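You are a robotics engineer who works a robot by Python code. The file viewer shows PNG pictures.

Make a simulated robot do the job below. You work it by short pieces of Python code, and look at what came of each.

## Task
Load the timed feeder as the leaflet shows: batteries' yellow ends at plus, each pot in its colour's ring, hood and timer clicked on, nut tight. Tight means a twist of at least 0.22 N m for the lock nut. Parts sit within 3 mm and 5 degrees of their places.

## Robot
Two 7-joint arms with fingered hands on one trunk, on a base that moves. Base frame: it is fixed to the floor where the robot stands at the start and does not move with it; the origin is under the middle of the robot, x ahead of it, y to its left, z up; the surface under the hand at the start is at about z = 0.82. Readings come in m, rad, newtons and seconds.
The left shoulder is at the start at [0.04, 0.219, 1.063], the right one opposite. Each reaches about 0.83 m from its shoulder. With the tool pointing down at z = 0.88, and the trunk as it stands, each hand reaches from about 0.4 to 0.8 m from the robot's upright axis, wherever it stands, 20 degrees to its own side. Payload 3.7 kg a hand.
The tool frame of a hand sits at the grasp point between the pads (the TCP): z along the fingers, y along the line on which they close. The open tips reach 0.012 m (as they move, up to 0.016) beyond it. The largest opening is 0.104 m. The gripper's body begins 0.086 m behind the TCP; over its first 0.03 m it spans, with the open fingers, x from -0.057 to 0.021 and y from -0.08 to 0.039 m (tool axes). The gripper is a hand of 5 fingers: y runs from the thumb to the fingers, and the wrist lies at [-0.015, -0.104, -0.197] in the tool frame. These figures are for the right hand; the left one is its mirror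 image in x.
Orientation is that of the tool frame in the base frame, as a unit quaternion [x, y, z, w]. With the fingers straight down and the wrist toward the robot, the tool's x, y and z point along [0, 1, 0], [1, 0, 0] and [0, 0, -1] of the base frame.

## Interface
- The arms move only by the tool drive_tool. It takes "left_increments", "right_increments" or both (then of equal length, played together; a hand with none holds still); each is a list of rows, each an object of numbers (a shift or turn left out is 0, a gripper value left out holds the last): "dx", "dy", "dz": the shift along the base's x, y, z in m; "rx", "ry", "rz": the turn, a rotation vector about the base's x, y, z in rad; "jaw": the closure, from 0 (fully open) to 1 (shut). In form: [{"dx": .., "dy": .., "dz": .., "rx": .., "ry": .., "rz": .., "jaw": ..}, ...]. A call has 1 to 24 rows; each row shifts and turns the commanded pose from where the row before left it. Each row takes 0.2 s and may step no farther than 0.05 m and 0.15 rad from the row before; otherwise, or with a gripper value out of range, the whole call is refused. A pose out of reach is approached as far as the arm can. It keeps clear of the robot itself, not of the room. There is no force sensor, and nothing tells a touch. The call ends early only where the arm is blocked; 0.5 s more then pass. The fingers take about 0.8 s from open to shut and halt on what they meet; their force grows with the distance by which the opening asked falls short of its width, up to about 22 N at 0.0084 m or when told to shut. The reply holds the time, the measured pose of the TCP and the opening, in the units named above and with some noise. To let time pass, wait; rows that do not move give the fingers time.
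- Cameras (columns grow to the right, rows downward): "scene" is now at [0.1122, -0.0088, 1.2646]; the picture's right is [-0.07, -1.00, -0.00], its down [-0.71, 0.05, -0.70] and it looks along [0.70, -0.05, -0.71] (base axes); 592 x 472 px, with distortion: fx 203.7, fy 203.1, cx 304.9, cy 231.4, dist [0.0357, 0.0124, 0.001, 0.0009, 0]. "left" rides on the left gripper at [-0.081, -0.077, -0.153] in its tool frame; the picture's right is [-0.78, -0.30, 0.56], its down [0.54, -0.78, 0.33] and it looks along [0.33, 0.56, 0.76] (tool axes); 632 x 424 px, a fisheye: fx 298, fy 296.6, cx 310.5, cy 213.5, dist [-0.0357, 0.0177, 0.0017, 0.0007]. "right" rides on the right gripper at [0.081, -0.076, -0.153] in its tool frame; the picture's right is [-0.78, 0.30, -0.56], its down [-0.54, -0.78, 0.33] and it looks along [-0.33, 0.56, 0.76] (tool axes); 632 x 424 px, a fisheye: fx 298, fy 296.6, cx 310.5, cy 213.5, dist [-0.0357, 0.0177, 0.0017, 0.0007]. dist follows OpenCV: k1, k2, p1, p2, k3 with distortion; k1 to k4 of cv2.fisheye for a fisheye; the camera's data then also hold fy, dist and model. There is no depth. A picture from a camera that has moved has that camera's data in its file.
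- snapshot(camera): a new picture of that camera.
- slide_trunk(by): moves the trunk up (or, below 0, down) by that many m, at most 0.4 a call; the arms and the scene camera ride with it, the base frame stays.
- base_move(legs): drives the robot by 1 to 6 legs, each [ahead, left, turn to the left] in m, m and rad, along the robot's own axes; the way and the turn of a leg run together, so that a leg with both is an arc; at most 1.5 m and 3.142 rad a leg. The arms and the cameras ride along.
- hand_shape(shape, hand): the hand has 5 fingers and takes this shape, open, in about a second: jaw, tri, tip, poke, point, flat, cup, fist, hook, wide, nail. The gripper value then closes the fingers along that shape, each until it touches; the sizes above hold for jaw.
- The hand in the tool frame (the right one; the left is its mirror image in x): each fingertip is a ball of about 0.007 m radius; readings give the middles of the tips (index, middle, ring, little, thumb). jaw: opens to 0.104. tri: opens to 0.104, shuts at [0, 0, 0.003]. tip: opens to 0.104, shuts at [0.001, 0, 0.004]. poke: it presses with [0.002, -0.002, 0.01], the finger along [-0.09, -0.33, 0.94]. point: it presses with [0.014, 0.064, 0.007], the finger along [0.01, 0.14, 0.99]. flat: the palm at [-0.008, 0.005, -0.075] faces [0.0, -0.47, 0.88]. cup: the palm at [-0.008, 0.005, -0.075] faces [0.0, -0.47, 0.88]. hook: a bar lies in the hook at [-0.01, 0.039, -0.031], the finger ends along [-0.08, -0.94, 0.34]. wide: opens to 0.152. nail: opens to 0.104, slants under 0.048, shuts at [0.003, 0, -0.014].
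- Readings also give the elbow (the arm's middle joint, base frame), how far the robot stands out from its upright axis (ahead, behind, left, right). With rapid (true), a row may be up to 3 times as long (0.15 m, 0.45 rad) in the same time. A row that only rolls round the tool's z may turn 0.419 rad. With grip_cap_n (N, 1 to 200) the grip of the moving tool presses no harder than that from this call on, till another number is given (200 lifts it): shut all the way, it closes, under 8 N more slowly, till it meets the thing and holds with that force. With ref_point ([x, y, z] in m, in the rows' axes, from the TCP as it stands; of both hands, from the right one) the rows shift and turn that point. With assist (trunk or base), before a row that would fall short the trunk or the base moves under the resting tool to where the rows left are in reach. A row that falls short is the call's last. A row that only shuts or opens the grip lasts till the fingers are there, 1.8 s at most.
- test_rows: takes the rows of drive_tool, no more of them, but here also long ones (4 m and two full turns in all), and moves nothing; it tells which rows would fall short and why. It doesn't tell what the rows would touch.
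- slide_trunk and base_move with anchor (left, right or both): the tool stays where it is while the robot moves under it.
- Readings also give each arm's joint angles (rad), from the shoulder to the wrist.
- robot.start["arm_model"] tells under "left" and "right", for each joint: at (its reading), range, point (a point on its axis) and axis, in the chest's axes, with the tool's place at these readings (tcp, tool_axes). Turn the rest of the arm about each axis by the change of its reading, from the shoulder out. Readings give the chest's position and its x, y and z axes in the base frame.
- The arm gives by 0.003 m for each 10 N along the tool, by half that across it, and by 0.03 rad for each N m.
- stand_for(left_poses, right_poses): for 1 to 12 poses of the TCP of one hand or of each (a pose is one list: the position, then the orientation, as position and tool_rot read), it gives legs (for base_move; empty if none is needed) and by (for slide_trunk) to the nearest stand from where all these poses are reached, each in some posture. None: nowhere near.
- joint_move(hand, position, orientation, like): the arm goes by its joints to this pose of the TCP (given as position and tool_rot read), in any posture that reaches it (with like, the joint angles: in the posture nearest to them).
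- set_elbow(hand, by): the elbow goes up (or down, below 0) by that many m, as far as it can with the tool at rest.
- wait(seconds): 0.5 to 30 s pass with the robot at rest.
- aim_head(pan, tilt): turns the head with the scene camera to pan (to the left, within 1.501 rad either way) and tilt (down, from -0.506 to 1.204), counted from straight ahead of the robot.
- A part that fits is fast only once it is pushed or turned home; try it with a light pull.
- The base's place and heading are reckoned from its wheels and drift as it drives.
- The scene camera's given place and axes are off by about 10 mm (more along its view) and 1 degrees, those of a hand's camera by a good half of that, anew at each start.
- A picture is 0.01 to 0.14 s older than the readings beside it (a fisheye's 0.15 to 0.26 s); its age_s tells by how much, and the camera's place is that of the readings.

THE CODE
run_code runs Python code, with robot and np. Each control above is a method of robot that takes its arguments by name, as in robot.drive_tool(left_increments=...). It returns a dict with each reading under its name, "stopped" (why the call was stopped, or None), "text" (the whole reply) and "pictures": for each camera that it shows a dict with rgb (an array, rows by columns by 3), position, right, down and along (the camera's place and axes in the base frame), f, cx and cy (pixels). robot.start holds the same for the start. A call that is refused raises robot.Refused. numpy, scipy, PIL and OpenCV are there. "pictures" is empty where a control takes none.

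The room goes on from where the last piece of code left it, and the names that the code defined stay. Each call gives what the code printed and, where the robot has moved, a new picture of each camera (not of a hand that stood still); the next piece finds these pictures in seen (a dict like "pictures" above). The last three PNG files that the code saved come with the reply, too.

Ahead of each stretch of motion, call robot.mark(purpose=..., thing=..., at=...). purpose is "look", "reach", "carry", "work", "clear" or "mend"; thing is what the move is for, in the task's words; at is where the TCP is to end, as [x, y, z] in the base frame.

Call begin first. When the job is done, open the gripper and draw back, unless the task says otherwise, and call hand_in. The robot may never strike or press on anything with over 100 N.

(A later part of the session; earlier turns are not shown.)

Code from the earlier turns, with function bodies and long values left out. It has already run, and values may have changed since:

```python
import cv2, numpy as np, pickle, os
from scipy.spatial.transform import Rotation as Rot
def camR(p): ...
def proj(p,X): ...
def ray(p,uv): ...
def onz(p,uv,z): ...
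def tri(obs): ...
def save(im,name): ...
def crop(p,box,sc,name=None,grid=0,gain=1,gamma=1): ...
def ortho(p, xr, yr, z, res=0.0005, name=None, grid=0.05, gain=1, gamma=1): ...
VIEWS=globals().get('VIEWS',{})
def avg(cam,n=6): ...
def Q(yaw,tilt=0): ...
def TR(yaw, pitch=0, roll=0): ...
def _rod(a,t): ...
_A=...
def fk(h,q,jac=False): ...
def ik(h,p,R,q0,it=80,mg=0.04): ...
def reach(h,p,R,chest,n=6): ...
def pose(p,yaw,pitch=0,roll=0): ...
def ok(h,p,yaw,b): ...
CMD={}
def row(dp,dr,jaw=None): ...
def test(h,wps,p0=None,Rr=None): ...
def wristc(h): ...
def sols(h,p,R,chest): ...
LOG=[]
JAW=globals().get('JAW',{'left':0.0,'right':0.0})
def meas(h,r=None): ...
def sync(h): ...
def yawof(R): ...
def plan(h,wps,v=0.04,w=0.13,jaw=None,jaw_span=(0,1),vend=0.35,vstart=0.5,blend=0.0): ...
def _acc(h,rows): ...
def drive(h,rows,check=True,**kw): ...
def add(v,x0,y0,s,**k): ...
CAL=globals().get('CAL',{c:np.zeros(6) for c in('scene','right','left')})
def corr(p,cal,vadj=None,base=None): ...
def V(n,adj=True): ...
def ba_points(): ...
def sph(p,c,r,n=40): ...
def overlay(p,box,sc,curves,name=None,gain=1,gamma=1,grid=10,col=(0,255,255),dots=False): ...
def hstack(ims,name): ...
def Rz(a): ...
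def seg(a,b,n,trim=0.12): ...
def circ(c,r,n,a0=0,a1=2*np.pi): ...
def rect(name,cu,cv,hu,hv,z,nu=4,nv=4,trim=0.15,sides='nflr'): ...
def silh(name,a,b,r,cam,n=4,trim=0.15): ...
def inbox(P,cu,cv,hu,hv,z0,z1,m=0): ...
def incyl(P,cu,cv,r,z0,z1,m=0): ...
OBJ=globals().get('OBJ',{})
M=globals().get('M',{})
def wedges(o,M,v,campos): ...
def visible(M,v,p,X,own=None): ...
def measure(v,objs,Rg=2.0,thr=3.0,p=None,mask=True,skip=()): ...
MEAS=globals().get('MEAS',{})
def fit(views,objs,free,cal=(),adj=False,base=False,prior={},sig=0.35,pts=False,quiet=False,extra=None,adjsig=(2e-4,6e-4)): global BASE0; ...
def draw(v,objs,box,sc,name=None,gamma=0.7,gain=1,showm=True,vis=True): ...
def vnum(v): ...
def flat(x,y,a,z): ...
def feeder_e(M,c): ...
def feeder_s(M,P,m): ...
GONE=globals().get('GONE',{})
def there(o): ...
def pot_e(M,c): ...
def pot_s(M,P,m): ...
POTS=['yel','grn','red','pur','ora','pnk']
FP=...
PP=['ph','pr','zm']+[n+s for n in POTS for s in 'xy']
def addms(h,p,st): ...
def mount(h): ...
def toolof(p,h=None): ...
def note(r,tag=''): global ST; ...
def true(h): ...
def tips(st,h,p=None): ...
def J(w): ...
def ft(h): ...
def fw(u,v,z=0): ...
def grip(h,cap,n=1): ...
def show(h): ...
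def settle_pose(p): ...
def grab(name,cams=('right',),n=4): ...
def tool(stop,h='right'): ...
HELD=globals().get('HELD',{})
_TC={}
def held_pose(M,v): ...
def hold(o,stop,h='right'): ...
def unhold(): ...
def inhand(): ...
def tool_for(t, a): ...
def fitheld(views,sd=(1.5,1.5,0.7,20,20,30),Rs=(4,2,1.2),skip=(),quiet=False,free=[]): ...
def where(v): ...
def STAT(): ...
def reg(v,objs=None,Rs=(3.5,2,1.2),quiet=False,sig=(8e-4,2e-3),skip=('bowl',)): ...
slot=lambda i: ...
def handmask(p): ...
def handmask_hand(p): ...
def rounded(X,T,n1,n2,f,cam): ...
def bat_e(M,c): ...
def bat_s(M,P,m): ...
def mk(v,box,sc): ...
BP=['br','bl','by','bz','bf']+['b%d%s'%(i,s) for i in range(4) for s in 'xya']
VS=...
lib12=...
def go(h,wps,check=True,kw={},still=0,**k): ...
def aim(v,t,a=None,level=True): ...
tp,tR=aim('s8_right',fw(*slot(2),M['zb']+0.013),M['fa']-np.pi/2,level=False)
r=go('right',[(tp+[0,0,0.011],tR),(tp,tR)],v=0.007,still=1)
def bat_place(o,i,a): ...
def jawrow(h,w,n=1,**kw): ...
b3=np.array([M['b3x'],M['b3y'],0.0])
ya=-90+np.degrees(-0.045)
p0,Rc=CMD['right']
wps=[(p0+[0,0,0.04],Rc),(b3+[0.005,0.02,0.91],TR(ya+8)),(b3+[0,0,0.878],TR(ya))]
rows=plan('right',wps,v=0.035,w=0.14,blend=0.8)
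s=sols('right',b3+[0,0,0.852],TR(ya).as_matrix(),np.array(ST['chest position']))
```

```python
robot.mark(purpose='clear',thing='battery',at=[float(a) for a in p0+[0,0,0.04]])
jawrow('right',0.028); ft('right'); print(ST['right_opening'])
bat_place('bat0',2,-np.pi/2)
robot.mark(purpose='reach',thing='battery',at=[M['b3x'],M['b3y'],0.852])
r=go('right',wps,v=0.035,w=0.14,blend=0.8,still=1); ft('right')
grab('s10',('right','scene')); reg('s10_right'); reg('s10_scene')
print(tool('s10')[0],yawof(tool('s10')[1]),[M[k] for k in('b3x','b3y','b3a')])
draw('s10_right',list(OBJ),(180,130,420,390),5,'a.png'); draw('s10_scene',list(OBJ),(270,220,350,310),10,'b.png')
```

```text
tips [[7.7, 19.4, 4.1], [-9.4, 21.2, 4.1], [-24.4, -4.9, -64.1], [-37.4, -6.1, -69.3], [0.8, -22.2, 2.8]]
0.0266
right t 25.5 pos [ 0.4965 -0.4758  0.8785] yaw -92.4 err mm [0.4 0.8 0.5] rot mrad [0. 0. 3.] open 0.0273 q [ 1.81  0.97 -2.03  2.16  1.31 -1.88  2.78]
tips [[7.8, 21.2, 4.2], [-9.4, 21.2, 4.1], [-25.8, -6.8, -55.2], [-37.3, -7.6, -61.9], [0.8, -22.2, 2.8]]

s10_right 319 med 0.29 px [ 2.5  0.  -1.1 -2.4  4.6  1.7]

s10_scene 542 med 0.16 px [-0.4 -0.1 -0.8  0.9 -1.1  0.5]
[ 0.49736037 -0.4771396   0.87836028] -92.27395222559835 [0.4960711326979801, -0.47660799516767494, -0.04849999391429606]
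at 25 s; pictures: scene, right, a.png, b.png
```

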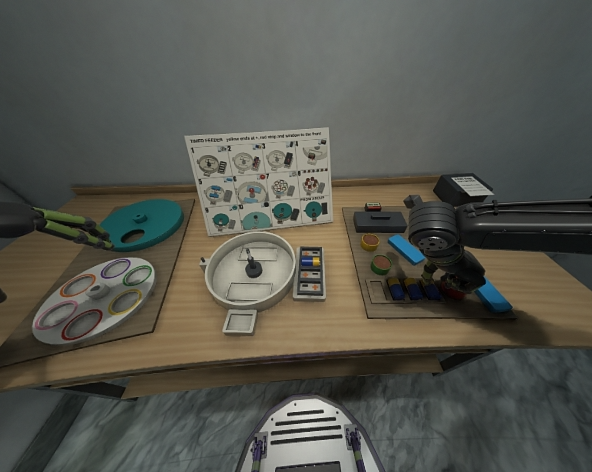

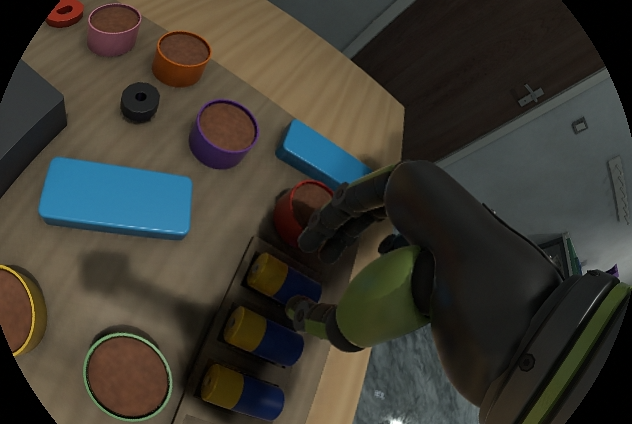

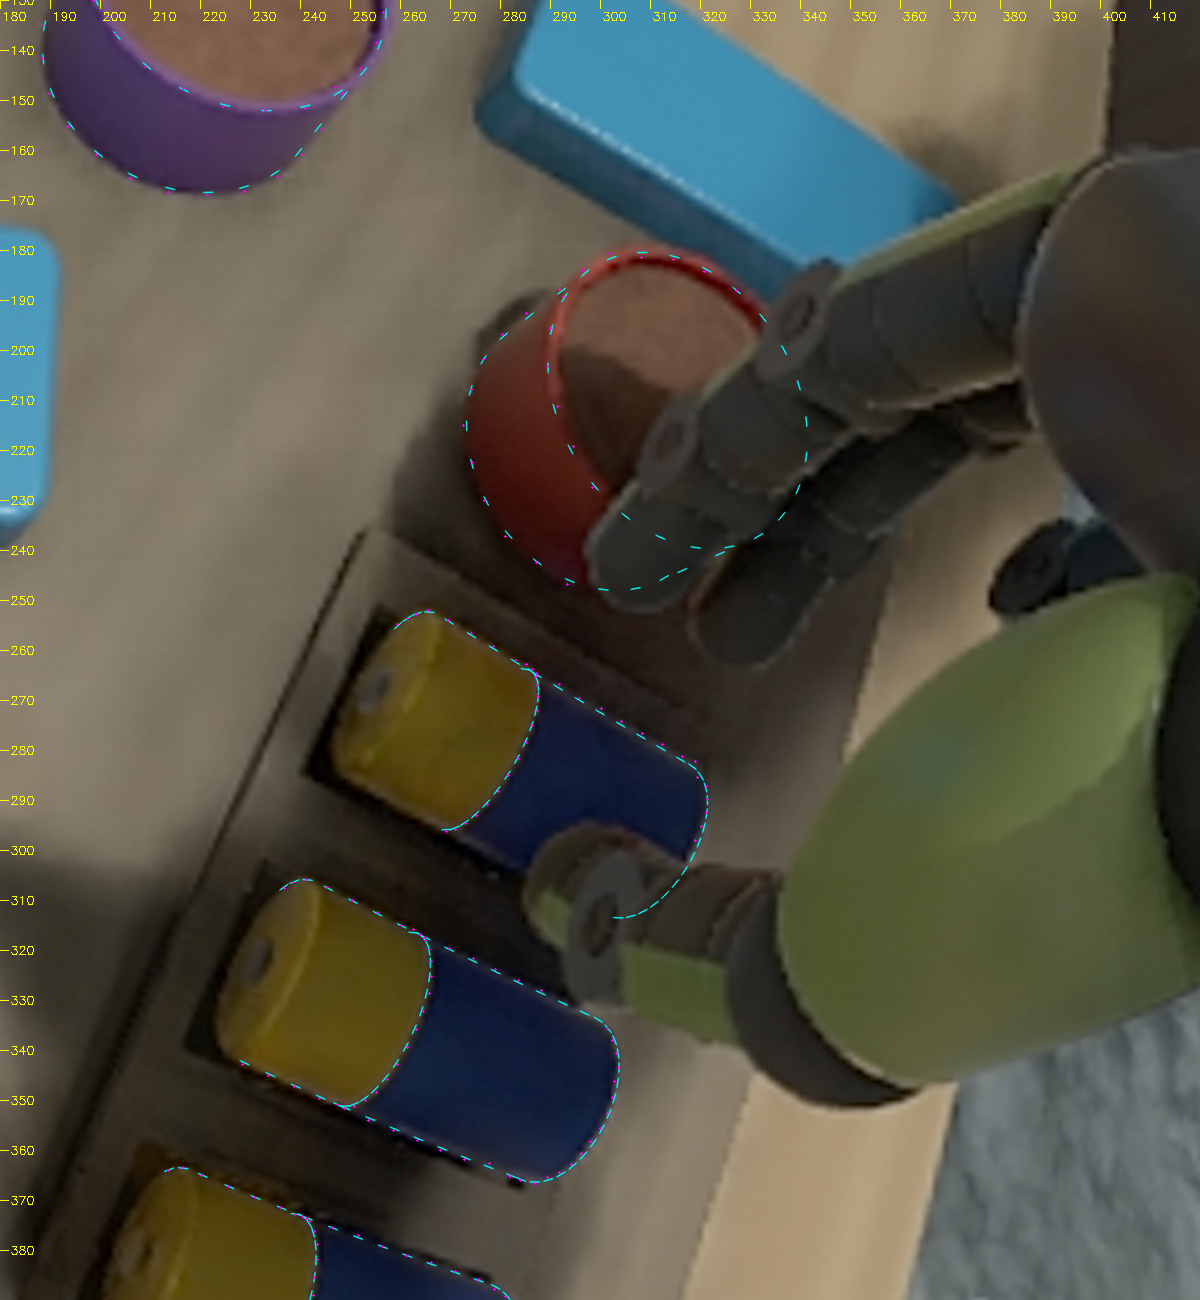

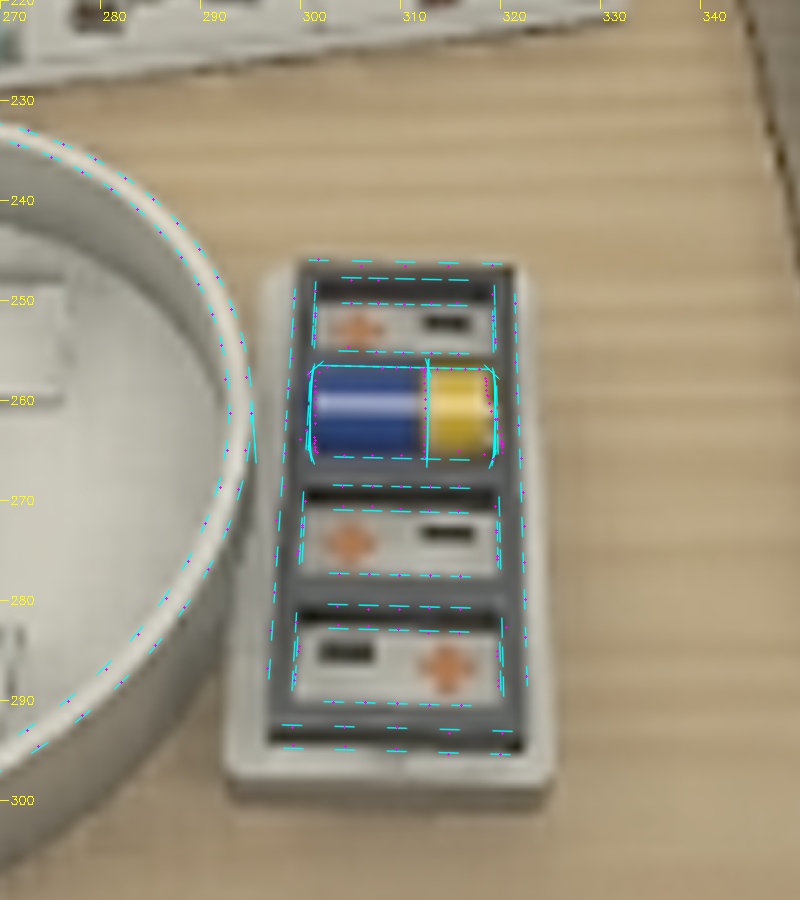

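```python
lib13=r'''
SN=globals().get('SN',[10])
def stop(cams=('right',),n=4,quiet=False,doreg=True):
    SN[0]+=1; s='s%d'%SN[0]; grab(s,cams,n)
    if doreg:
        for c in cams: reg(s+'_'+c,quiet=quiet)
    return s
def off(s,h='right'):
    # true tool position minus the commanded one at stop s
    return tool(s,h)[0]-VIEWS[s+'_'+h]['cmd'][h][0]
def bat_pick_carry(k,i,a,s):
    o='bat%d'%k; ya=yawof(CMD['right'][1]); Rc=CMD['right'][1]
    d=off(s)*[0.7,0.7,0]; g=np.array([M['b%dx'%k],M['b%dy'%k],0.8527])-d+Rc.apply([0,0.0005,0])
    r=go('right',[(g,Rc)],v=0.012)
    if r is None or r['stopped']: return
    grip('right',8)
    if not 0.014<ST['right_opening']<0.027: print('odd opening'); return
    s=stop(quiet=True,doreg=False); GONE[o]=SN[0]; reg(s+'_right'); hold(o,s)
    tp,tR=tool_for(fw(*slot(i),M['zw']+0.013+0.009),M['fa']+a); y1=yawof(tR)
    robot.mark(purpose='carry',thing='battery',at=[float(x) for x in tp-[0,0,0.02]])
    r=go('right',[(g+[0,0,0.025],Rc),(g+[0.005,0.015,0.05],TR(ya+(y1-ya)*0.08)),(tp+[0,-0.012,0.014],TR(y1+(ya-y1)*0.08)),(tp,TR(y1))],v=0.03,w=0.14,blend=0.7,still=1); ft('right')
    s=stop(); fitheld([s+'_right']); where(s+'_right'); print('slot',np.round(np.array(slot(i))*1000,1))
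    draw(s+'_right',list(OBJ),(200,190,380,390),6,'a.png'); return s
'''
exec(lib13)
s=bat_pick_carry(3,3,np.pi/2,'s10')
```

```text
right t 26.6 pos [ 0.4944 -0.4767  0.853 ] yaw -92.4 err mm [-0.7  0.   0.3] rot mrad [0. 2. 3.] open 0.0273 q [ 1.77  0.95 -2.08  2.15  1.27 -1.83  2.81]
right t 27.7 pos [ 0.4943 -0.4764  0.8535] yaw -92.4 err mm [-0.8  0.3  0.8] rot mrad [0. 0. 3.] open 0.0193 q [ 1.78  0.95 -2.08  2.15  1.27 -1.83  2.81]
tips [[8.6, 16.0, 3.3], [-7.9, 15.9, 4.0], [-25.4, -7.3, -59.7], [-35.3, -8.0, -66.2], [0.0, -16.4, 2.4]]

s11_right 222 med 0.25 px [ 2.6  1.  -0.6 -1.1  5.1  1.2]
in hand [-0.2  0.7  8.9]
right t 31.6 pos [ 0.6237 -0.1914  0.8849] yaw -4.8 err mm [ 0.5 -2.1 -0.4] rot mrad [-4.  4.  4.] open 0.0001 q [ 1.78  0.38 -1.95  1.88  1.   -1.28  1.74]
tips [[8.9, 3.3, 3.7], [-8.3, 2.6, 3.6], [-25.0, -4.0, -65.8], [-36.6, -5.0, -70.4], [0.7, -4.2, 2.2]]

s12_right 217 med 0.30 px [ 0.3  2.1  1.4  0.6 -1.1 -6.7]
hx -0.3(0.3), hy 0.8(0.4), hz -0.1(0.6), hrx 0.1(20.0), hry -12.8(17.1), hrz -7.2(15.1)
s12_right 17 med 0.31 px 
held in feeder frame mm [  55.2 -156.1   46.9] yaw,pitch,roll deg [90.31  0.58  0.18]
slot [  53.9 -155.8]
at 32 s; pictures: scene, right, a.png
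```

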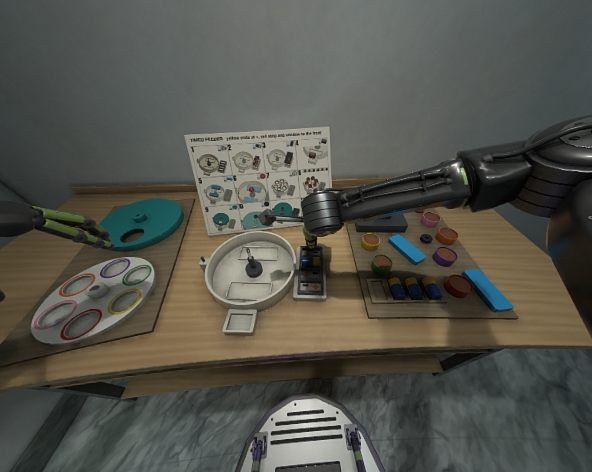

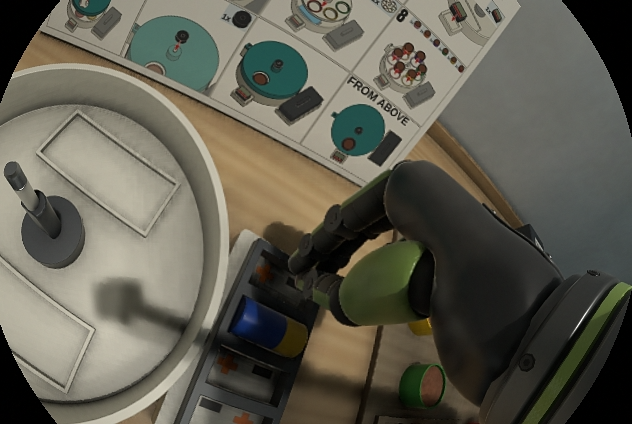

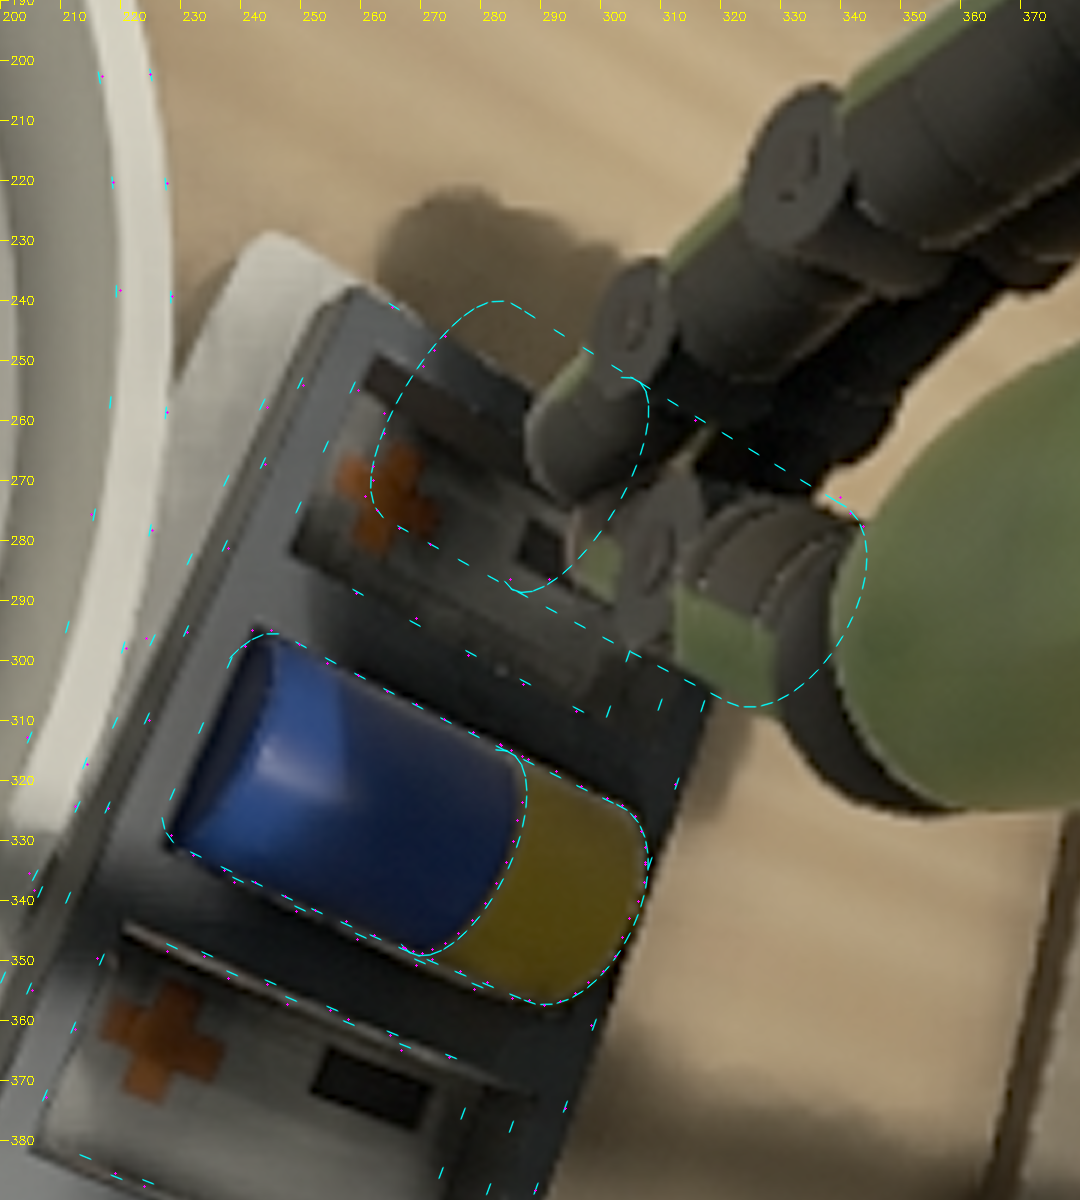

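```python
unhold(); GONE.pop('bat3')
grab('s12',('scene',)); reg('s12_scene')
ims=[draw(v,STAT(),(345,225,480,315),5.5,showm=False) for v in ('s2_scene','s8_scene','s10_scene','s12_scene')]
save(np.vstack([np.hstack(ims[:2]),np.hstack(ims[2:])]),'a.png')
draw('s10_right',STAT(),(0,0,400,424),3,'b.png')
hstack([draw('s9_right',STAT(),(360,280,480,424),5),draw('s12_right',STAT(),(360,280,480,424),5)],'c.png')
for tag,r in LOG[-8:]: print(tag,r['t'],r['right_position'],r['right_elbow'],r['right_joint angles'],r['stopped'],r['chest position'])
```

```text
s12_scene 651 med 0.16 px [-0.6  0.7 -1.  -0.2 -1.6 -0.4]
drive right 19.2 [0.5875, -0.1849, 0.8827] [0.4506, -0.4802, 1.0317] [1.241, 0.412, -1.363, 1.997, 0.667, -1.751, 1.499] None [0.1274, -0.1493, 1.1235]
wait 19.7 [0.5874, -0.1847, 0.8825] [0.4506, -0.4802, 1.0317] [1.241, 0.412, -1.363, 1.997, 0.667, -1.751, 1.499] None [0.1274, -0.1494, 1.1235]
drive right 21.1 [0.5886, -0.186, 0.8667] [0.4476, -0.4818, 1.0211] [1.211, 0.415, -1.384, 1.984, 0.628, -1.721, 1.503] None [0.1273, -0.1494, 1.1236]
jaw 22.0 [0.5882, -0.186, 0.8664] [0.4476, -0.4818, 1.0211] [1.21, 0.415, -1.386, 1.986, 0.628, -1.723, 1.503] None [0.1272, -0.1494, 1.1235]
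drive right 25.5 [0.4965, -0.4758, 0.8785] [0.3547, -0.6262, 1.1603] [1.81, 0.972, -2.032, 2.164, 1.311, -1.885, 2.777] None [0.1279, -0.1495, 1.1243]
drive right 26.6 [0.4944, -0.4767, 0.853] [0.3617, -0.6204, 1.1537] [1.773, 0.949, -2.08, 2.15, 1.271, -1.831, 2.808] None [0.1283, -0.1505, 1.1222]
grip 27.7 [0.4943, -0.4764, 0.8535] [0.3617, -0.6204, 1.1537] [1.775, 0.951, -2.08, 2.15, 1.271, -1.831, 2.806] None [0.1281, -0.1503, 1.1222]
drive right 31.6 [0.6237, -0.1914, 0.8849] [0.4638, -0.4704, 1.181] [1.785, 0.379, -1.948, 1.878, 1.002, -1.276, 1.745] None [0.1277, -0.1488, 1.1207]
at 32 s; pictures: a.png, b.png, c.png
```

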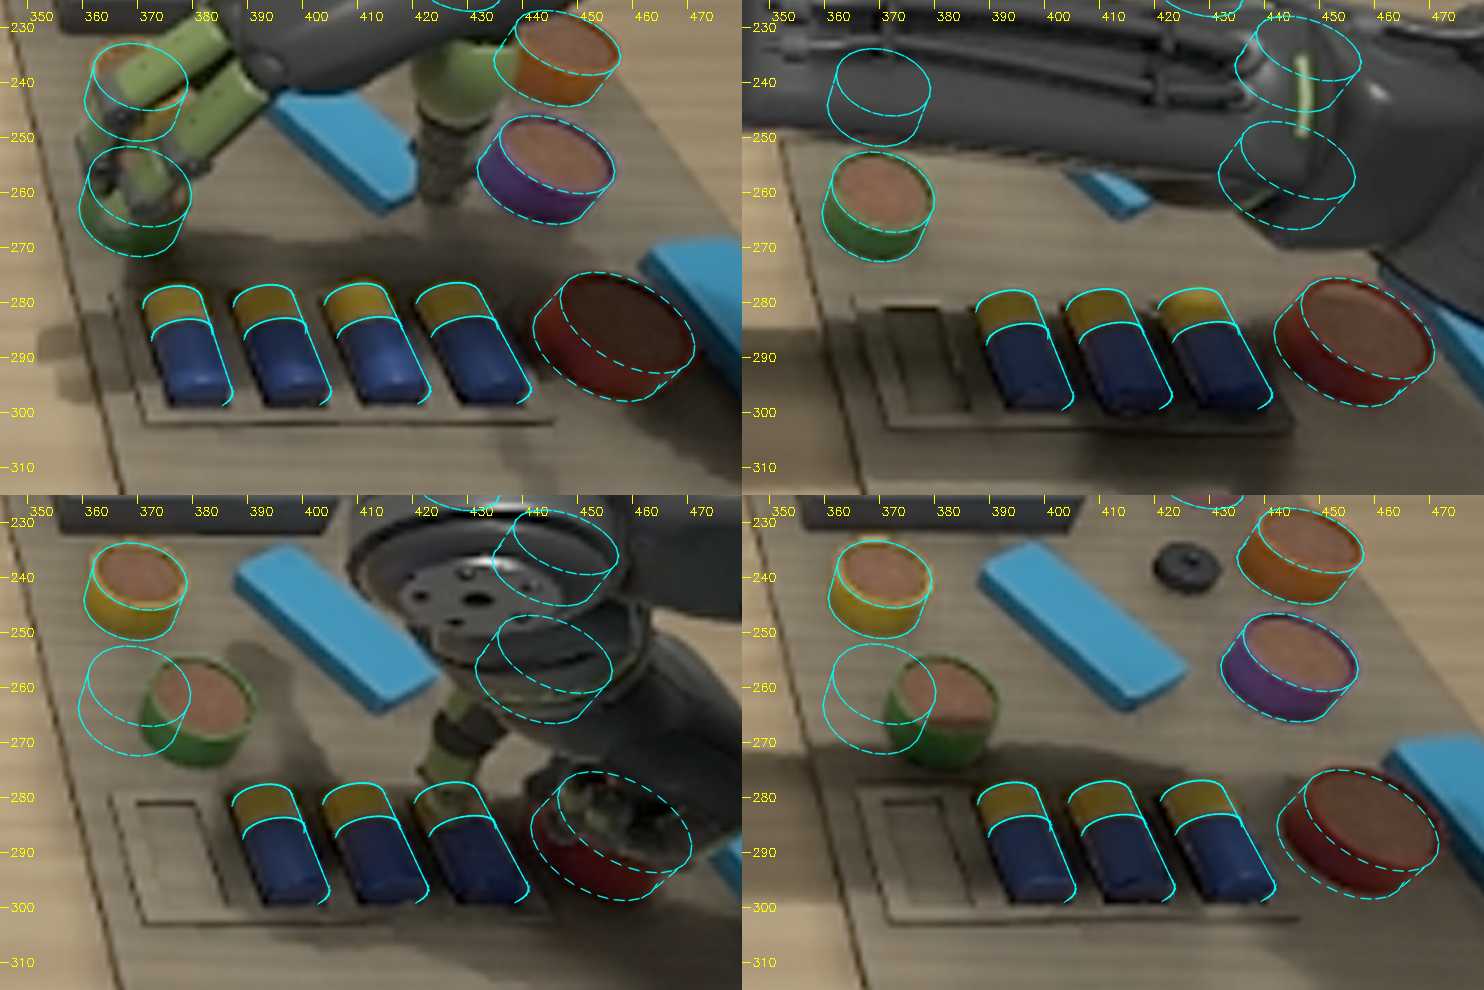

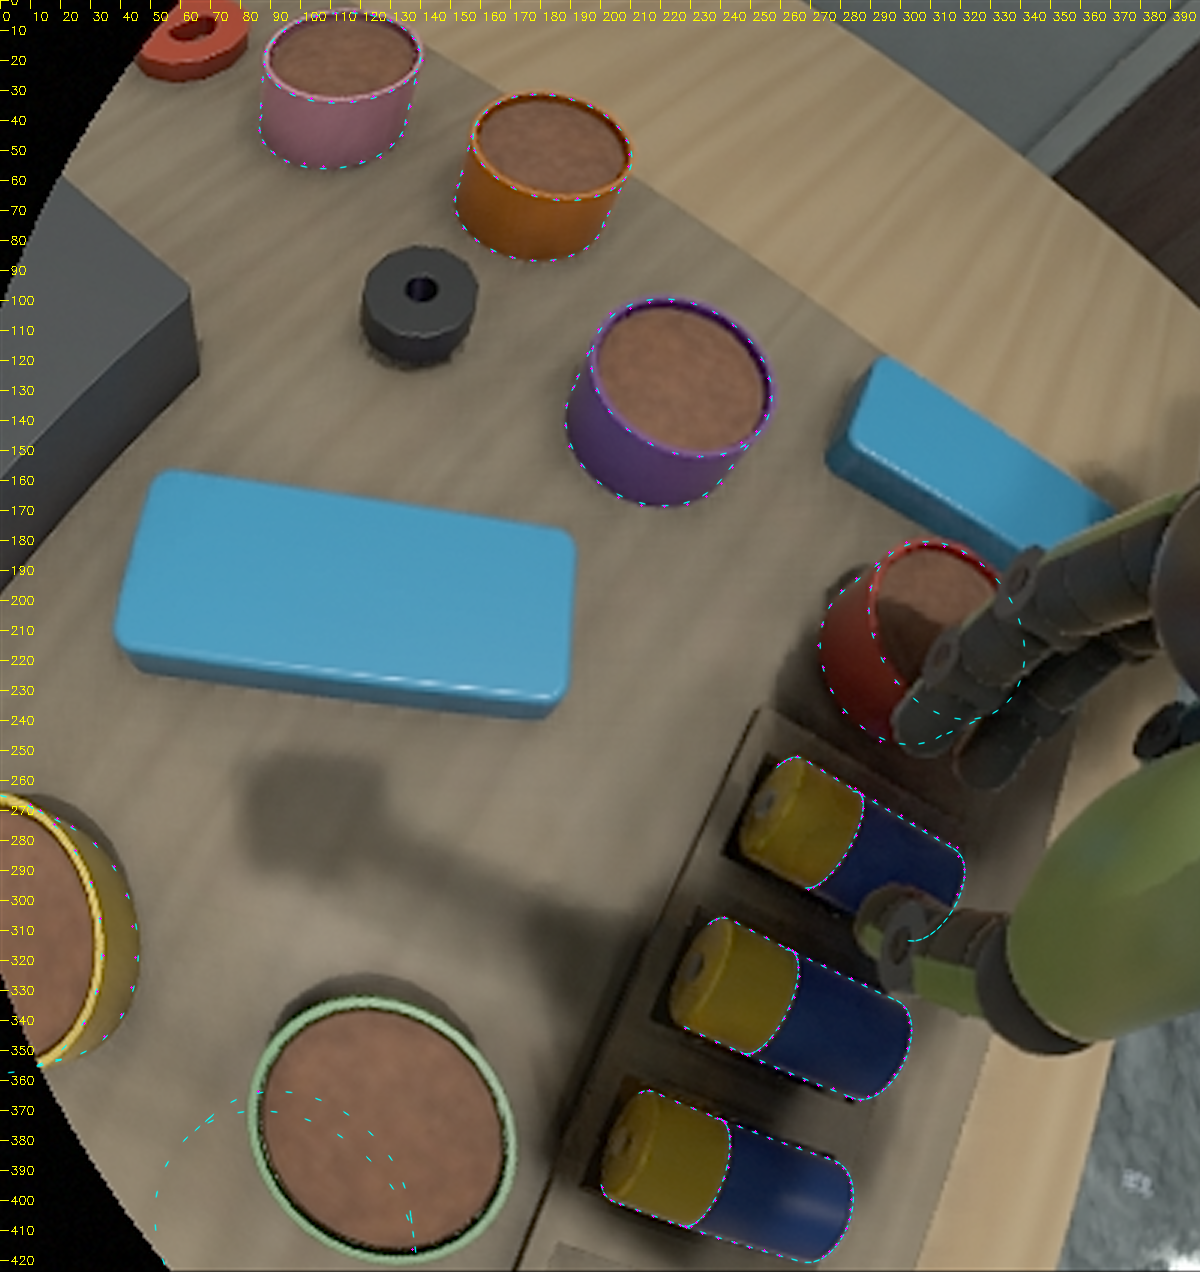

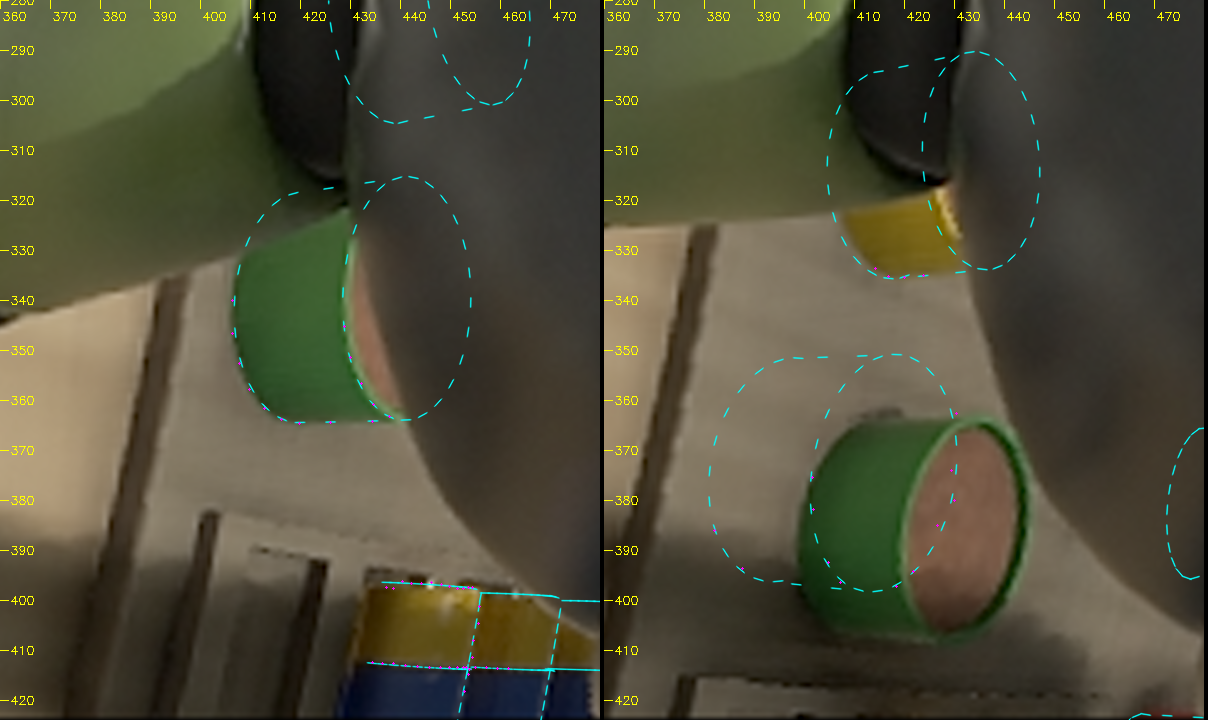

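```python
def moved(n,t0,xy=None):
    old=OBJ[n]; k=n+'_%d'%t0
    M[k+'x'],M[k+'y']=M[n+'x'],M[n+'y']; vo=old['views']
    OBJ[k]=dict(old,pose=flat(k+'x',k+'y','zero',lambda M:M['z0']+M['zm']),views=lambda v:vo(v) and vnum(v)<t0)
    OBJ[n]=dict(old,views=lambda v:vo(v) and vnum(v)>=t0)
    if xy is not None: M[n+'x'],M[n+'y']=xy
    for v in MEAS:
        if vnum(v)<t0: MEAS[v]=[((k,)+m[1:]) if m[0]==n else m for m in MEAS[v]]
    return k
g=onz(V('s10_right'),(128,376),M['z0']+M['zm']+M['ph']); print(g)
kg=moved('grn',10,g[:2]); kr=moved('red',11)
# height gauge
M['z0']-=0.004
for c,v in (('right','s2_right'),('left','s2_left'),('scene','s2_scene')): CAL[c][:3]+=camR(VIEWS[v])@[0,0,-0.004]
for v in ('s10_right','s11_right','s12_right','s10_scene','s12_scene'): reg(v,quiet=True)
fit(['s10_right','s11_right','s12_right','s10_scene','s12_scene'],['grn','red'],['grnx','grny','redx','redy'])
VS=['s0_right','s1_right','s2_right','s5_right','s8_right','s9_right','s10_right','s11_right','s0_left','s1_left','s2_left','s0_scene','s1_scene','s2_scene','s12_scene']
for v in VS: reg(v,quiet=True,Rs=(2,1.3))
PP=['ph','pr','zm']+[n+s for n in POTS+[kg,kr] for s in 'xy']
fit(VS,STAT(),FP+BP+PP+['sb0x','sb0y','sb0a'],cal=('scene','right','left'),base=True,adj=True,adjsig=(6e-4,1.5e-3),prior={'Hr':(M['Hr'],1e-4)})
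p=V('s11_right'); q,R=tool('s11'); T=q+R.apply(np.array(p['st']['right_fingertips']))
hstack([draw('s11_right',STAT(),(240,150,400,350),4.5),overlay(p,(270,220,370,330),8,[sph(p,t,0.007) for t in T],gamma=0.6)],'a.png')
```

```text
[ 0.57150549 -0.37895393  0.858679  ]
grnx 571.8(0.1), grny -378.7(0.0), redx 497.4(0.1), redy -538.5(0.2)
s10_right 35 med 0.33 px 
s11_right 37 med 0.33 px 
s12_right 38 med 0.26 px 
s10_scene 41 med 0.21 px 
s12_scene 81 med 0.32 px 
fx 584.8(0.5), fy -29.5(0.4), fa -97.2(1.4), Hr 40.1(0.1), Ro 115.7(0.1), Ri 110.0(0.1), bu -0.1(0.1), bv -155.7(0.2), bp 36.0(0.0), pw 13.5(0.0), pl 26.0(0.0), zw 23.5(0.1), zb 11.7(0.1), fu 73.9(0.1), fv 31.9(0.0), tou -132.0(13.8), tv -0.1(0.1), tohu 31.9(13.8), tohv 33.0(0.1), zt 14.3(0.2), tu -142.0(0.2), thu 17.7(0.1), thv 25.8(0.1), ztf 6.5(0.3), zh 16.0(0.2), rh 21.8(0.0), zf -0.2(0.2), br 13.1(0.0), bl 24.6(0.1), by 6.5(0.0), bz 13.4(0.2), bf 2.4(0.1), b0x 501.2(0.3), b0y -350.4(0.3), b0a -47.0(4.2), b1x 499.3(0.3), b1y -392.4(0.3), b1a -42.5(2.1), b2x 497.5(0.3), b2y -434.5(0.3), b2a -46.4(2.1), b3x 495.7(0.3), b3y -476.6(0.3), b3a -43.5(3.1), ph 25.9(0.1), pr 24.4(0.0), zm 2.0(0.2), yelx 652.8(0.3), yely -371.1(0.3), grnx 571.3(0.3), grny -378.6(0.3), redx 497.2(0.4), redy -539.0(0.4), purx 587.8(0.4), pury -559.1(0.3), orax 662.3(0.5), oray -606.7(0.4), pnkx 738.1(0.5), pnky -594.6(0.5), grn_10x 581.0(0.3), grn_10y -349.6(0.3), red_11x 496.2(0.3), red_11y -537.6(0.3), sb0x 587.0(0.5), sb0y -185.9(0.4), sb0a -1651.2(14.3)
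scene [-4.4 -1.3 24.4 -1.5 -7.1  3.3] +- [0.6 0.6 0.7 1.  1.2 1.2]
right [-1.7 -1.8  7.4  4.3  1.   0.6] +- [0.3 0.3 0.3 1.  0.7 1.1]
left [ 6.2 -1.4 14.5 -8.   1.  -0.7] +- [0.7 0.6 0.6 1.3 1.2 1.4]
base [ 0.7 -1.5 -0.9]
s0_right 704 med 0.13 px [-0.2  0.   1.1 -0.4  0.3 -0.4]
s1_right 628 med 0.18 px [-0.4  0.5  0.4  0.2  1.6 -0.6]
s2_right 486 med 0.16 px [ 0.2  0.5  0.1 -0.  -0.  -0.2]
s5_right 377 med 0.18 px [ 0.1  0.8  0.4  0.4  2.5 -0.8]
s8_right 276 med 0.19 px [-0.  -0.8 -0.4  1.3  0.2 -0. ]
s9_right 234 med 0.18 px [-0.1  0.4 -0.7  1.4  0.5  0.2]
s10_right 354 med 0.18 px [ 0.8 -0.6 -0.5 -0.6  1.3  0.8]
s11_right 283 med 0.21 px [ 0.9  0.9 -0.2 -1.3  3.4  1.3]
s0_left 575 med 0.19 px [-0.   0.1 -0.3 -1.   0.3  0.2]
s1_left 757 med 0.16 px [ 0.1 -0.1 -0.1  0.1  0.1  0.5]
s2_left 285 med 0.21 px [ 0.  -0.   0.4  0.9 -0.7 -0.3]
s0_scene 739 med 0.15 px [ 0.3 -0.1  0.7 -0.   0.9  0.7]
s1_scene 747 med 0.12 px [ 0.4 -0.2  0.1  0.1  0.4 -0.2]
s2_scene 621 med 0.11 px [-0.1  0.1 -0.1  0.2 -0.2  0.1]
s12_scene 689 med 0.15 px [-0.4  0.4 -0.6  0.2 -0.9 -0.3]
at 32 s; pictures: a.png
```

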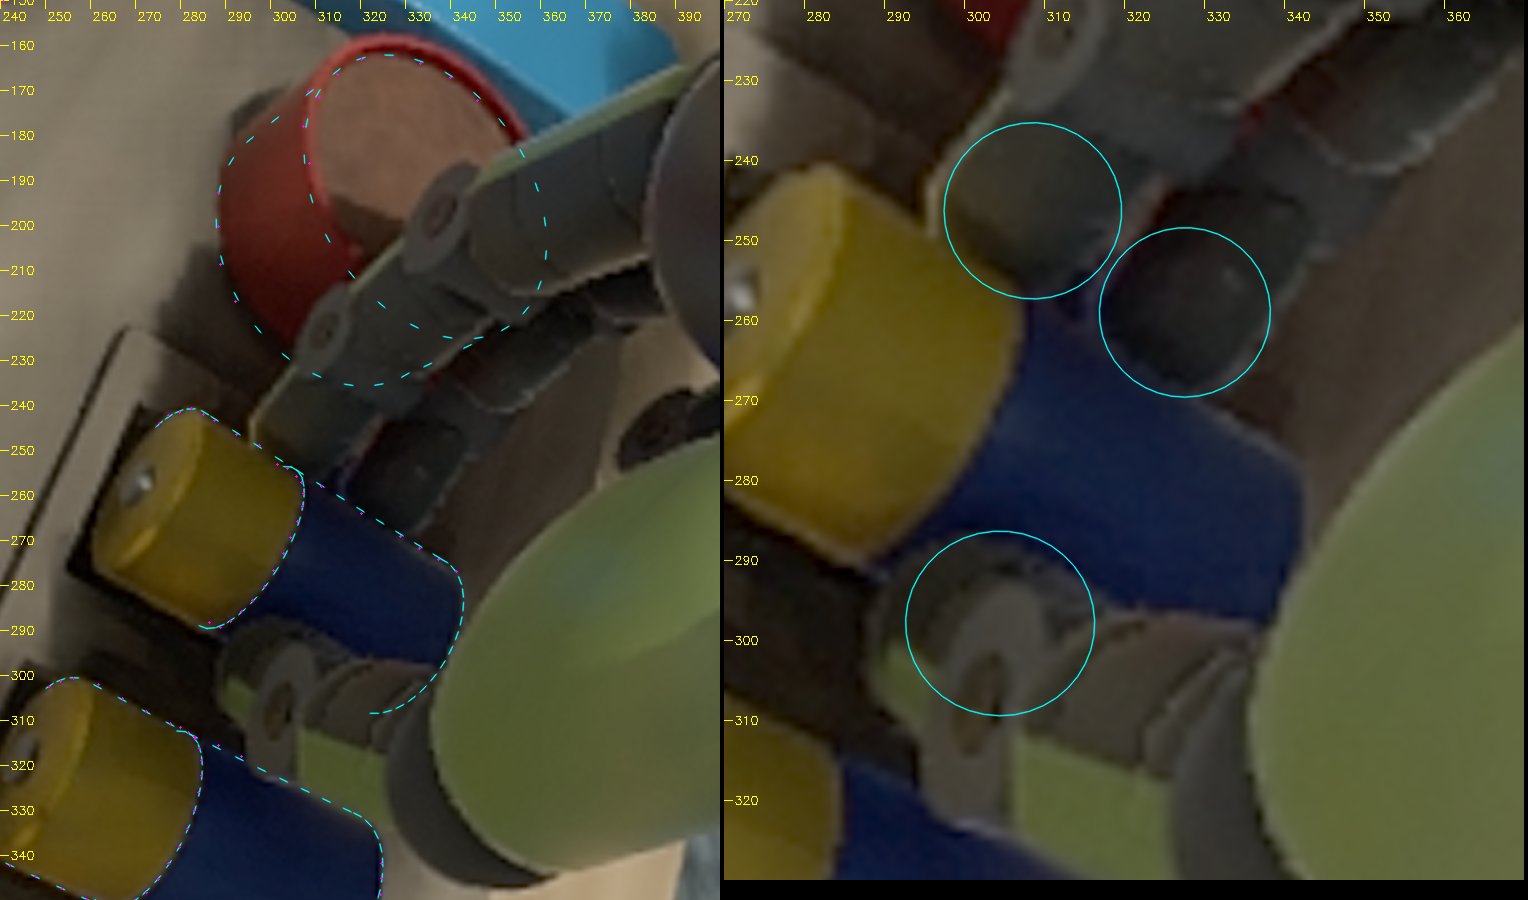

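```python
M['redx'],M['redy']=onz(V('s12_scene'),(458.5,283.7),M['z0']+M['zm']+M['ph'])[:2]
for Rg in (3,2,1.3):
    for v in ('s11_right','s12_scene'): MEAS[v]=measure(v,STAT(),Rg,skip=('bowl',))
    fit(['s11_right','s12_scene'],['red'],['redx','redy'],quiet=Rg>1.5)
lib14=r'''
def swivel(h,p,R,q0,chest=None,step=0.15,n=14):
    chest=np.array(ST['chest position']) if chest is None else np.array(chest); out=[]
    q,e,pt=ik(h,np.array(p)-chest,R.as_matrix(),q0,150,0.0)
    if e>1e-3: return []
    out=[(q,pt[3]+chest)]
    for sg in (1,-1):
        qq=q; nn=None
        for k in range(n):
            nv=np.linalg.svd(fk(h,qq,True)[2])[2][-1]
            nv=nv*sg if nn is None else nv*np.sign(nv@nn)
            nn=nv; qq,e,pt=ik(h,np.array(p)-chest,R.as_matrix(),qq+step*nv,15,0.0)
            if e>1e-3: break
            out.append((qq,pt[3]+chest))
    return sorted(out,key=lambda a:a[1][2])
def margin(h,q): rg=_A[h]['rg']; m=np.minimum(q-rg[:,0],rg[:,1]-q); return m.min(),int(m.argmin())+1
def best(h,p,R,q0,chest=None):
    o=swivel(h,p,R,q0,chest)
    if not o: return None
    q,e=max(o,key=lambda a:margin(h,a[0])[0]); okz=[a[1][2] for a in o if margin(h,a[0])[0]>0.05]
    return 'margin %.2f (j%d)'%margin(h,q),np.round(q,2).tolist(),'elbow z %.3f'%e[2],'ok z',np.round([min(okz),max(okz)],3) if okz else None
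'''
exec(lib14)
q0=[1.78,0.95,-2.08,2.15,1.27,-1.83,2.81]
for k in (3,2,1):
    for z in (0.849,0.93):
        print(k,z,best('right',(M['b%dx'%k],M['b%dy'%k],z),TR(-92.6),q0))
```

```text
redx 497.4(0.1), redy -540.4(0.2)
s11_right 18 med 0.45 px 
s12_scene 41 med 0.21 px 
3 0.849 ('margin 0.19 (j6)', [1.77, 0.96, -2.09, 2.14, 1.26, -1.82, 2.8], 'elbow z 1.152', 'ok z', array([1.122, 1.218]))
3 0.93 ('margin 0.22 (j6)', [2.19, 0.9, -2.3, 2.18, 1.51, -1.78, 2.74], 'elbow z 1.233', 'ok z', array([1.199, 1.269]))
2 0.849 ('margin 0.10 (j7)', [1.66, 0.85, -1.95, 2.13, 1.3, -1.9, 2.9], 'elbow z 1.134', 'ok z', array([1.134, 1.187]))
2 0.93 ('margin 0.16 (j7)', [2.22, 0.72, -2.33, 2.16, 1.63, -1.69, 2.84], 'elbow z 1.261', 'ok z', array([1.206, 1.298]))
1 0.849 ('margin 0.01 (j7)', [1.56, 0.73, -1.83, 2.1, 1.34, -1.98, 2.99], 'elbow z 1.115', 'ok z', None)
1 0.93 ('margin 0.10 (j7)', [2.31, 0.48, -2.44, 2.13, 1.8, -1.52, 2.9], 'elbow z 1.304', 'ok z', array([1.229, 1.321]))
at 32 s; pictures: none, as the robot has not moved
```

```python
robot.mark(purpose='mend',thing='battery',at=[M['b3x'],M['b3y'],0.849])
b3=np.array([M['b3x'],M['b3y'],0.0]); ya=-90+np.degrees(-0.045); p0,Rc=CMD['right']
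r=go('right',[(p0+[-0.005,-0.02,0.045],TR(-10)),(b3+[0.005,0.015,0.93],TR(ya+4)),(b3+[0,0,0.875],TR(ya))],v=0.035,w=0.13,blend=0.7,jaw=J(0.027),jaw_span=(0,0.5),still=1); ft('right')
s=stop(('right','scene'))
for Rg in (2,1.3):
    MEAS[s+'_right']=measure(s+'_right',STAT(),Rg,skip=('bowl',)); fit([s+'_right'],['bat3'],['b3x','b3y','b3a'],quiet=Rg>1.5)
print(off(s)); draw(s+'_right',list(OBJ),(60,90,420,424),3.5,'a.png')
```

```text
right t 36.1 pos [ 0.4955 -0.476   0.8745] yaw -92.5 err mm [-0.2  0.6 -0.5] rot mrad [-2. -2.  1.] open 0.0267 q [ 1.9   0.94 -2.15  2.17  1.34 -1.82  2.8 ]
tips [[8.5, 19.9, 3.9], [-9.2, 20.4, 4.5], [-25.1, -6.5, -54.9], [-35.8, -7.9, -62.2], [0.0, -20.5, 3.0]]

s13_right 345 med 0.25 px [-1.1 -0.2  1.4 -0.2 -1.8  2.6]

s13_scene 576 med 0.14 px [-0.5  0.4 -0.1 -0.1 -0.5 -0.5]
b3x 495.8(0.1), b3y -477.4(0.1), b3a -55.7(5.6)
s13_right 39 med 0.27 px 
[-0.00098455 -0.00053818  0.00084737]
at 36 s; pictures: scene, right, a.png
```

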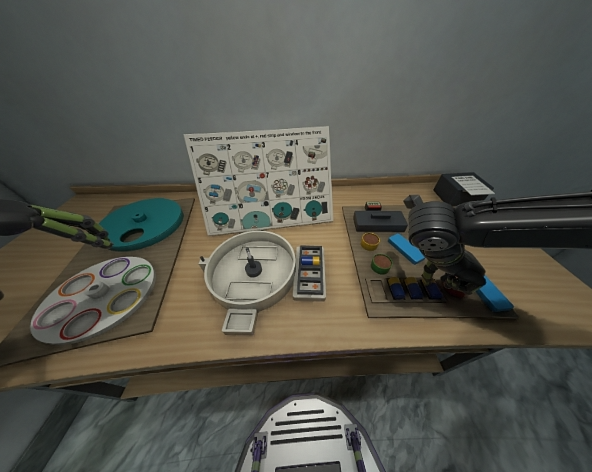

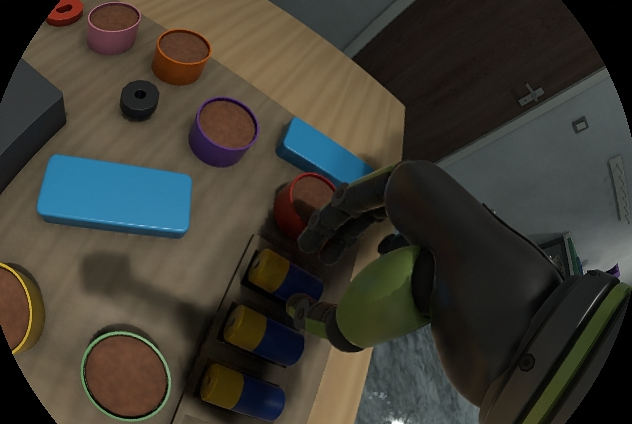

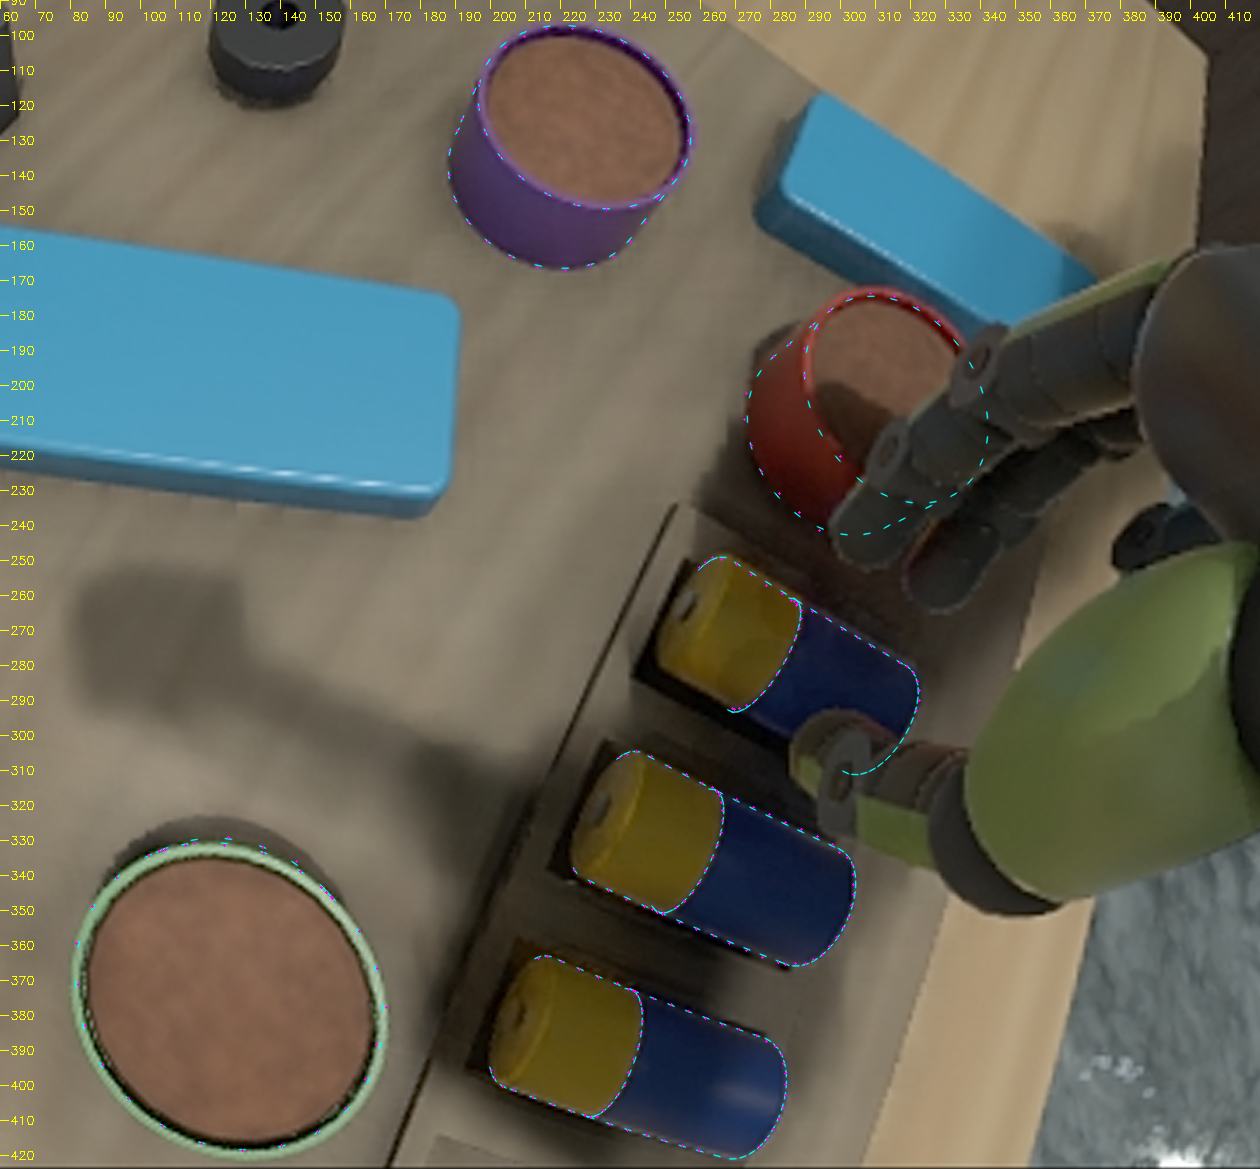

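```python
lib15=r'''
def bat_pick_carry(k,i,a,s,zg=0.8485):
    o='bat%d'%k; ya=yawof(CMD['right'][1]); Rc=CMD['right'][1]
    d=off(s)*[0.7,0.7,0.5]; g=np.array([M['b%dx'%k],M['b%dy'%k],zg])-d
    r=go('right',[(g,Rc)],v=0.012)
    if r is None or r['stopped']: return
    grip('right',10)
    w0=ST['right_opening']
    if not 0.019<w0<0.029: print('odd opening'); return
    s=stop(quiet=True,doreg=False); GONE[o]=SN[0]; reg(s+'_right'); hold(o,s)
    tp,tR=tool_for(fw(*slot(i),M['zw']+0.013+0.016),M['fa']+a); y1=yawof(tR)
    robot.mark(purpose='carry',thing='battery',at=[float(x) for x in tp-[0,0,0.027]])
    r=go('right',[(g+[0,0,0.028],Rc)],v=0.018,vend=0.8)
    if ST['right_opening']<w0-0.003: print('slipping'); return
    r=go('right',[(g+[0.005,0.015,0.075],TR(ya+(y1-ya)*0.06)),(tp+[0,-0.012,0.035],TR(y1+(ya-y1)*0.04)),(tp,TR(y1))],v=0.03,w=0.13,blend=0.7,still=2); ft('right')
    s=stop(); fitheld([s+'_right']); where(s+'_right'); print('slot',np.round(np.array(slot(i))*1000,1))
    draw(s+'_right',list(OBJ),(200,190,380,390),6,'a.png'); return s
'''
exec(lib15)
s=bat_pick_carry(3,3,np.pi/2,s)
```

```text
right t 37.2 pos [ 0.4973 -0.4783  0.8493] yaw -92.5 err mm [ 0.8 -1.3  1.2] rot mrad [-2. -2.  1.] open 0.0271 q [ 1.84  0.92 -2.18  2.14  1.29 -1.76  2.83]
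right t 38.3 pos [ 0.4971 -0.4783  0.8493] yaw -92.5 err mm [ 0.6 -1.3  1.2] rot mrad [-2. -2.  1.] open 0.0218 q [ 1.84  0.92 -2.18  2.14  1.29 -1.76  2.83]
tips [[7.2, 17.0, 4.5], [-7.8, 17.2, 3.9], [-25.3, -6.7, -59.4], [-36.2, -7.4, -66.6], [0.2, -18.5, 3.5]]

s14_right 239 med 0.22 px [-0.3  1.5 -0.3 -0.2  1.   2.3]
in hand [-0.9  0.2  8.6]
right t 39.2 pos [ 0.4967 -0.4772  0.8763] yaw -92.5 err mm [ 0.2 -0.2  0.2] rot mrad [-0. -2.  1.] open 0.0217 q [ 1.9   0.94 -2.15  2.16  1.34 -1.82  2.8 ]
right t 43.0 pos [ 0.6238 -0.1878  0.8892] yaw -4.5 err mm [0.6 1.1 1.1] rot mrad [-4.  4.  5.] open 0.0218 q [ 1.83  0.35 -1.99  1.87  1.03 -1.24  1.76]
tips [[8.4, 18.6, 3.4], [-7.8, 17.2, 3.9], [-24.7, -4.8, -66.4], [-37.4, -6.7, -71.6], [0.2, -18.5, 3.5]]

s15_right 259 med 0.24 px [ 0.2  0.4 -0.8 -0.4 -0.7 -1. ]
hx 0.2(0.2), hy -0.1(0.3), hz 0.1(0.6), hrx -0.1(20.0), hry 9.1(10.1), hrz -3.4(8.7)
s15_right 48 med 0.17 px 
held in feeder frame mm [  54.8 -154.5   52.6] yaw,pitch,roll deg [90.44 -0.19  0.22]
slot [  53.9 -155.7]
at 43 s; pictures: scene, right, a.png
```

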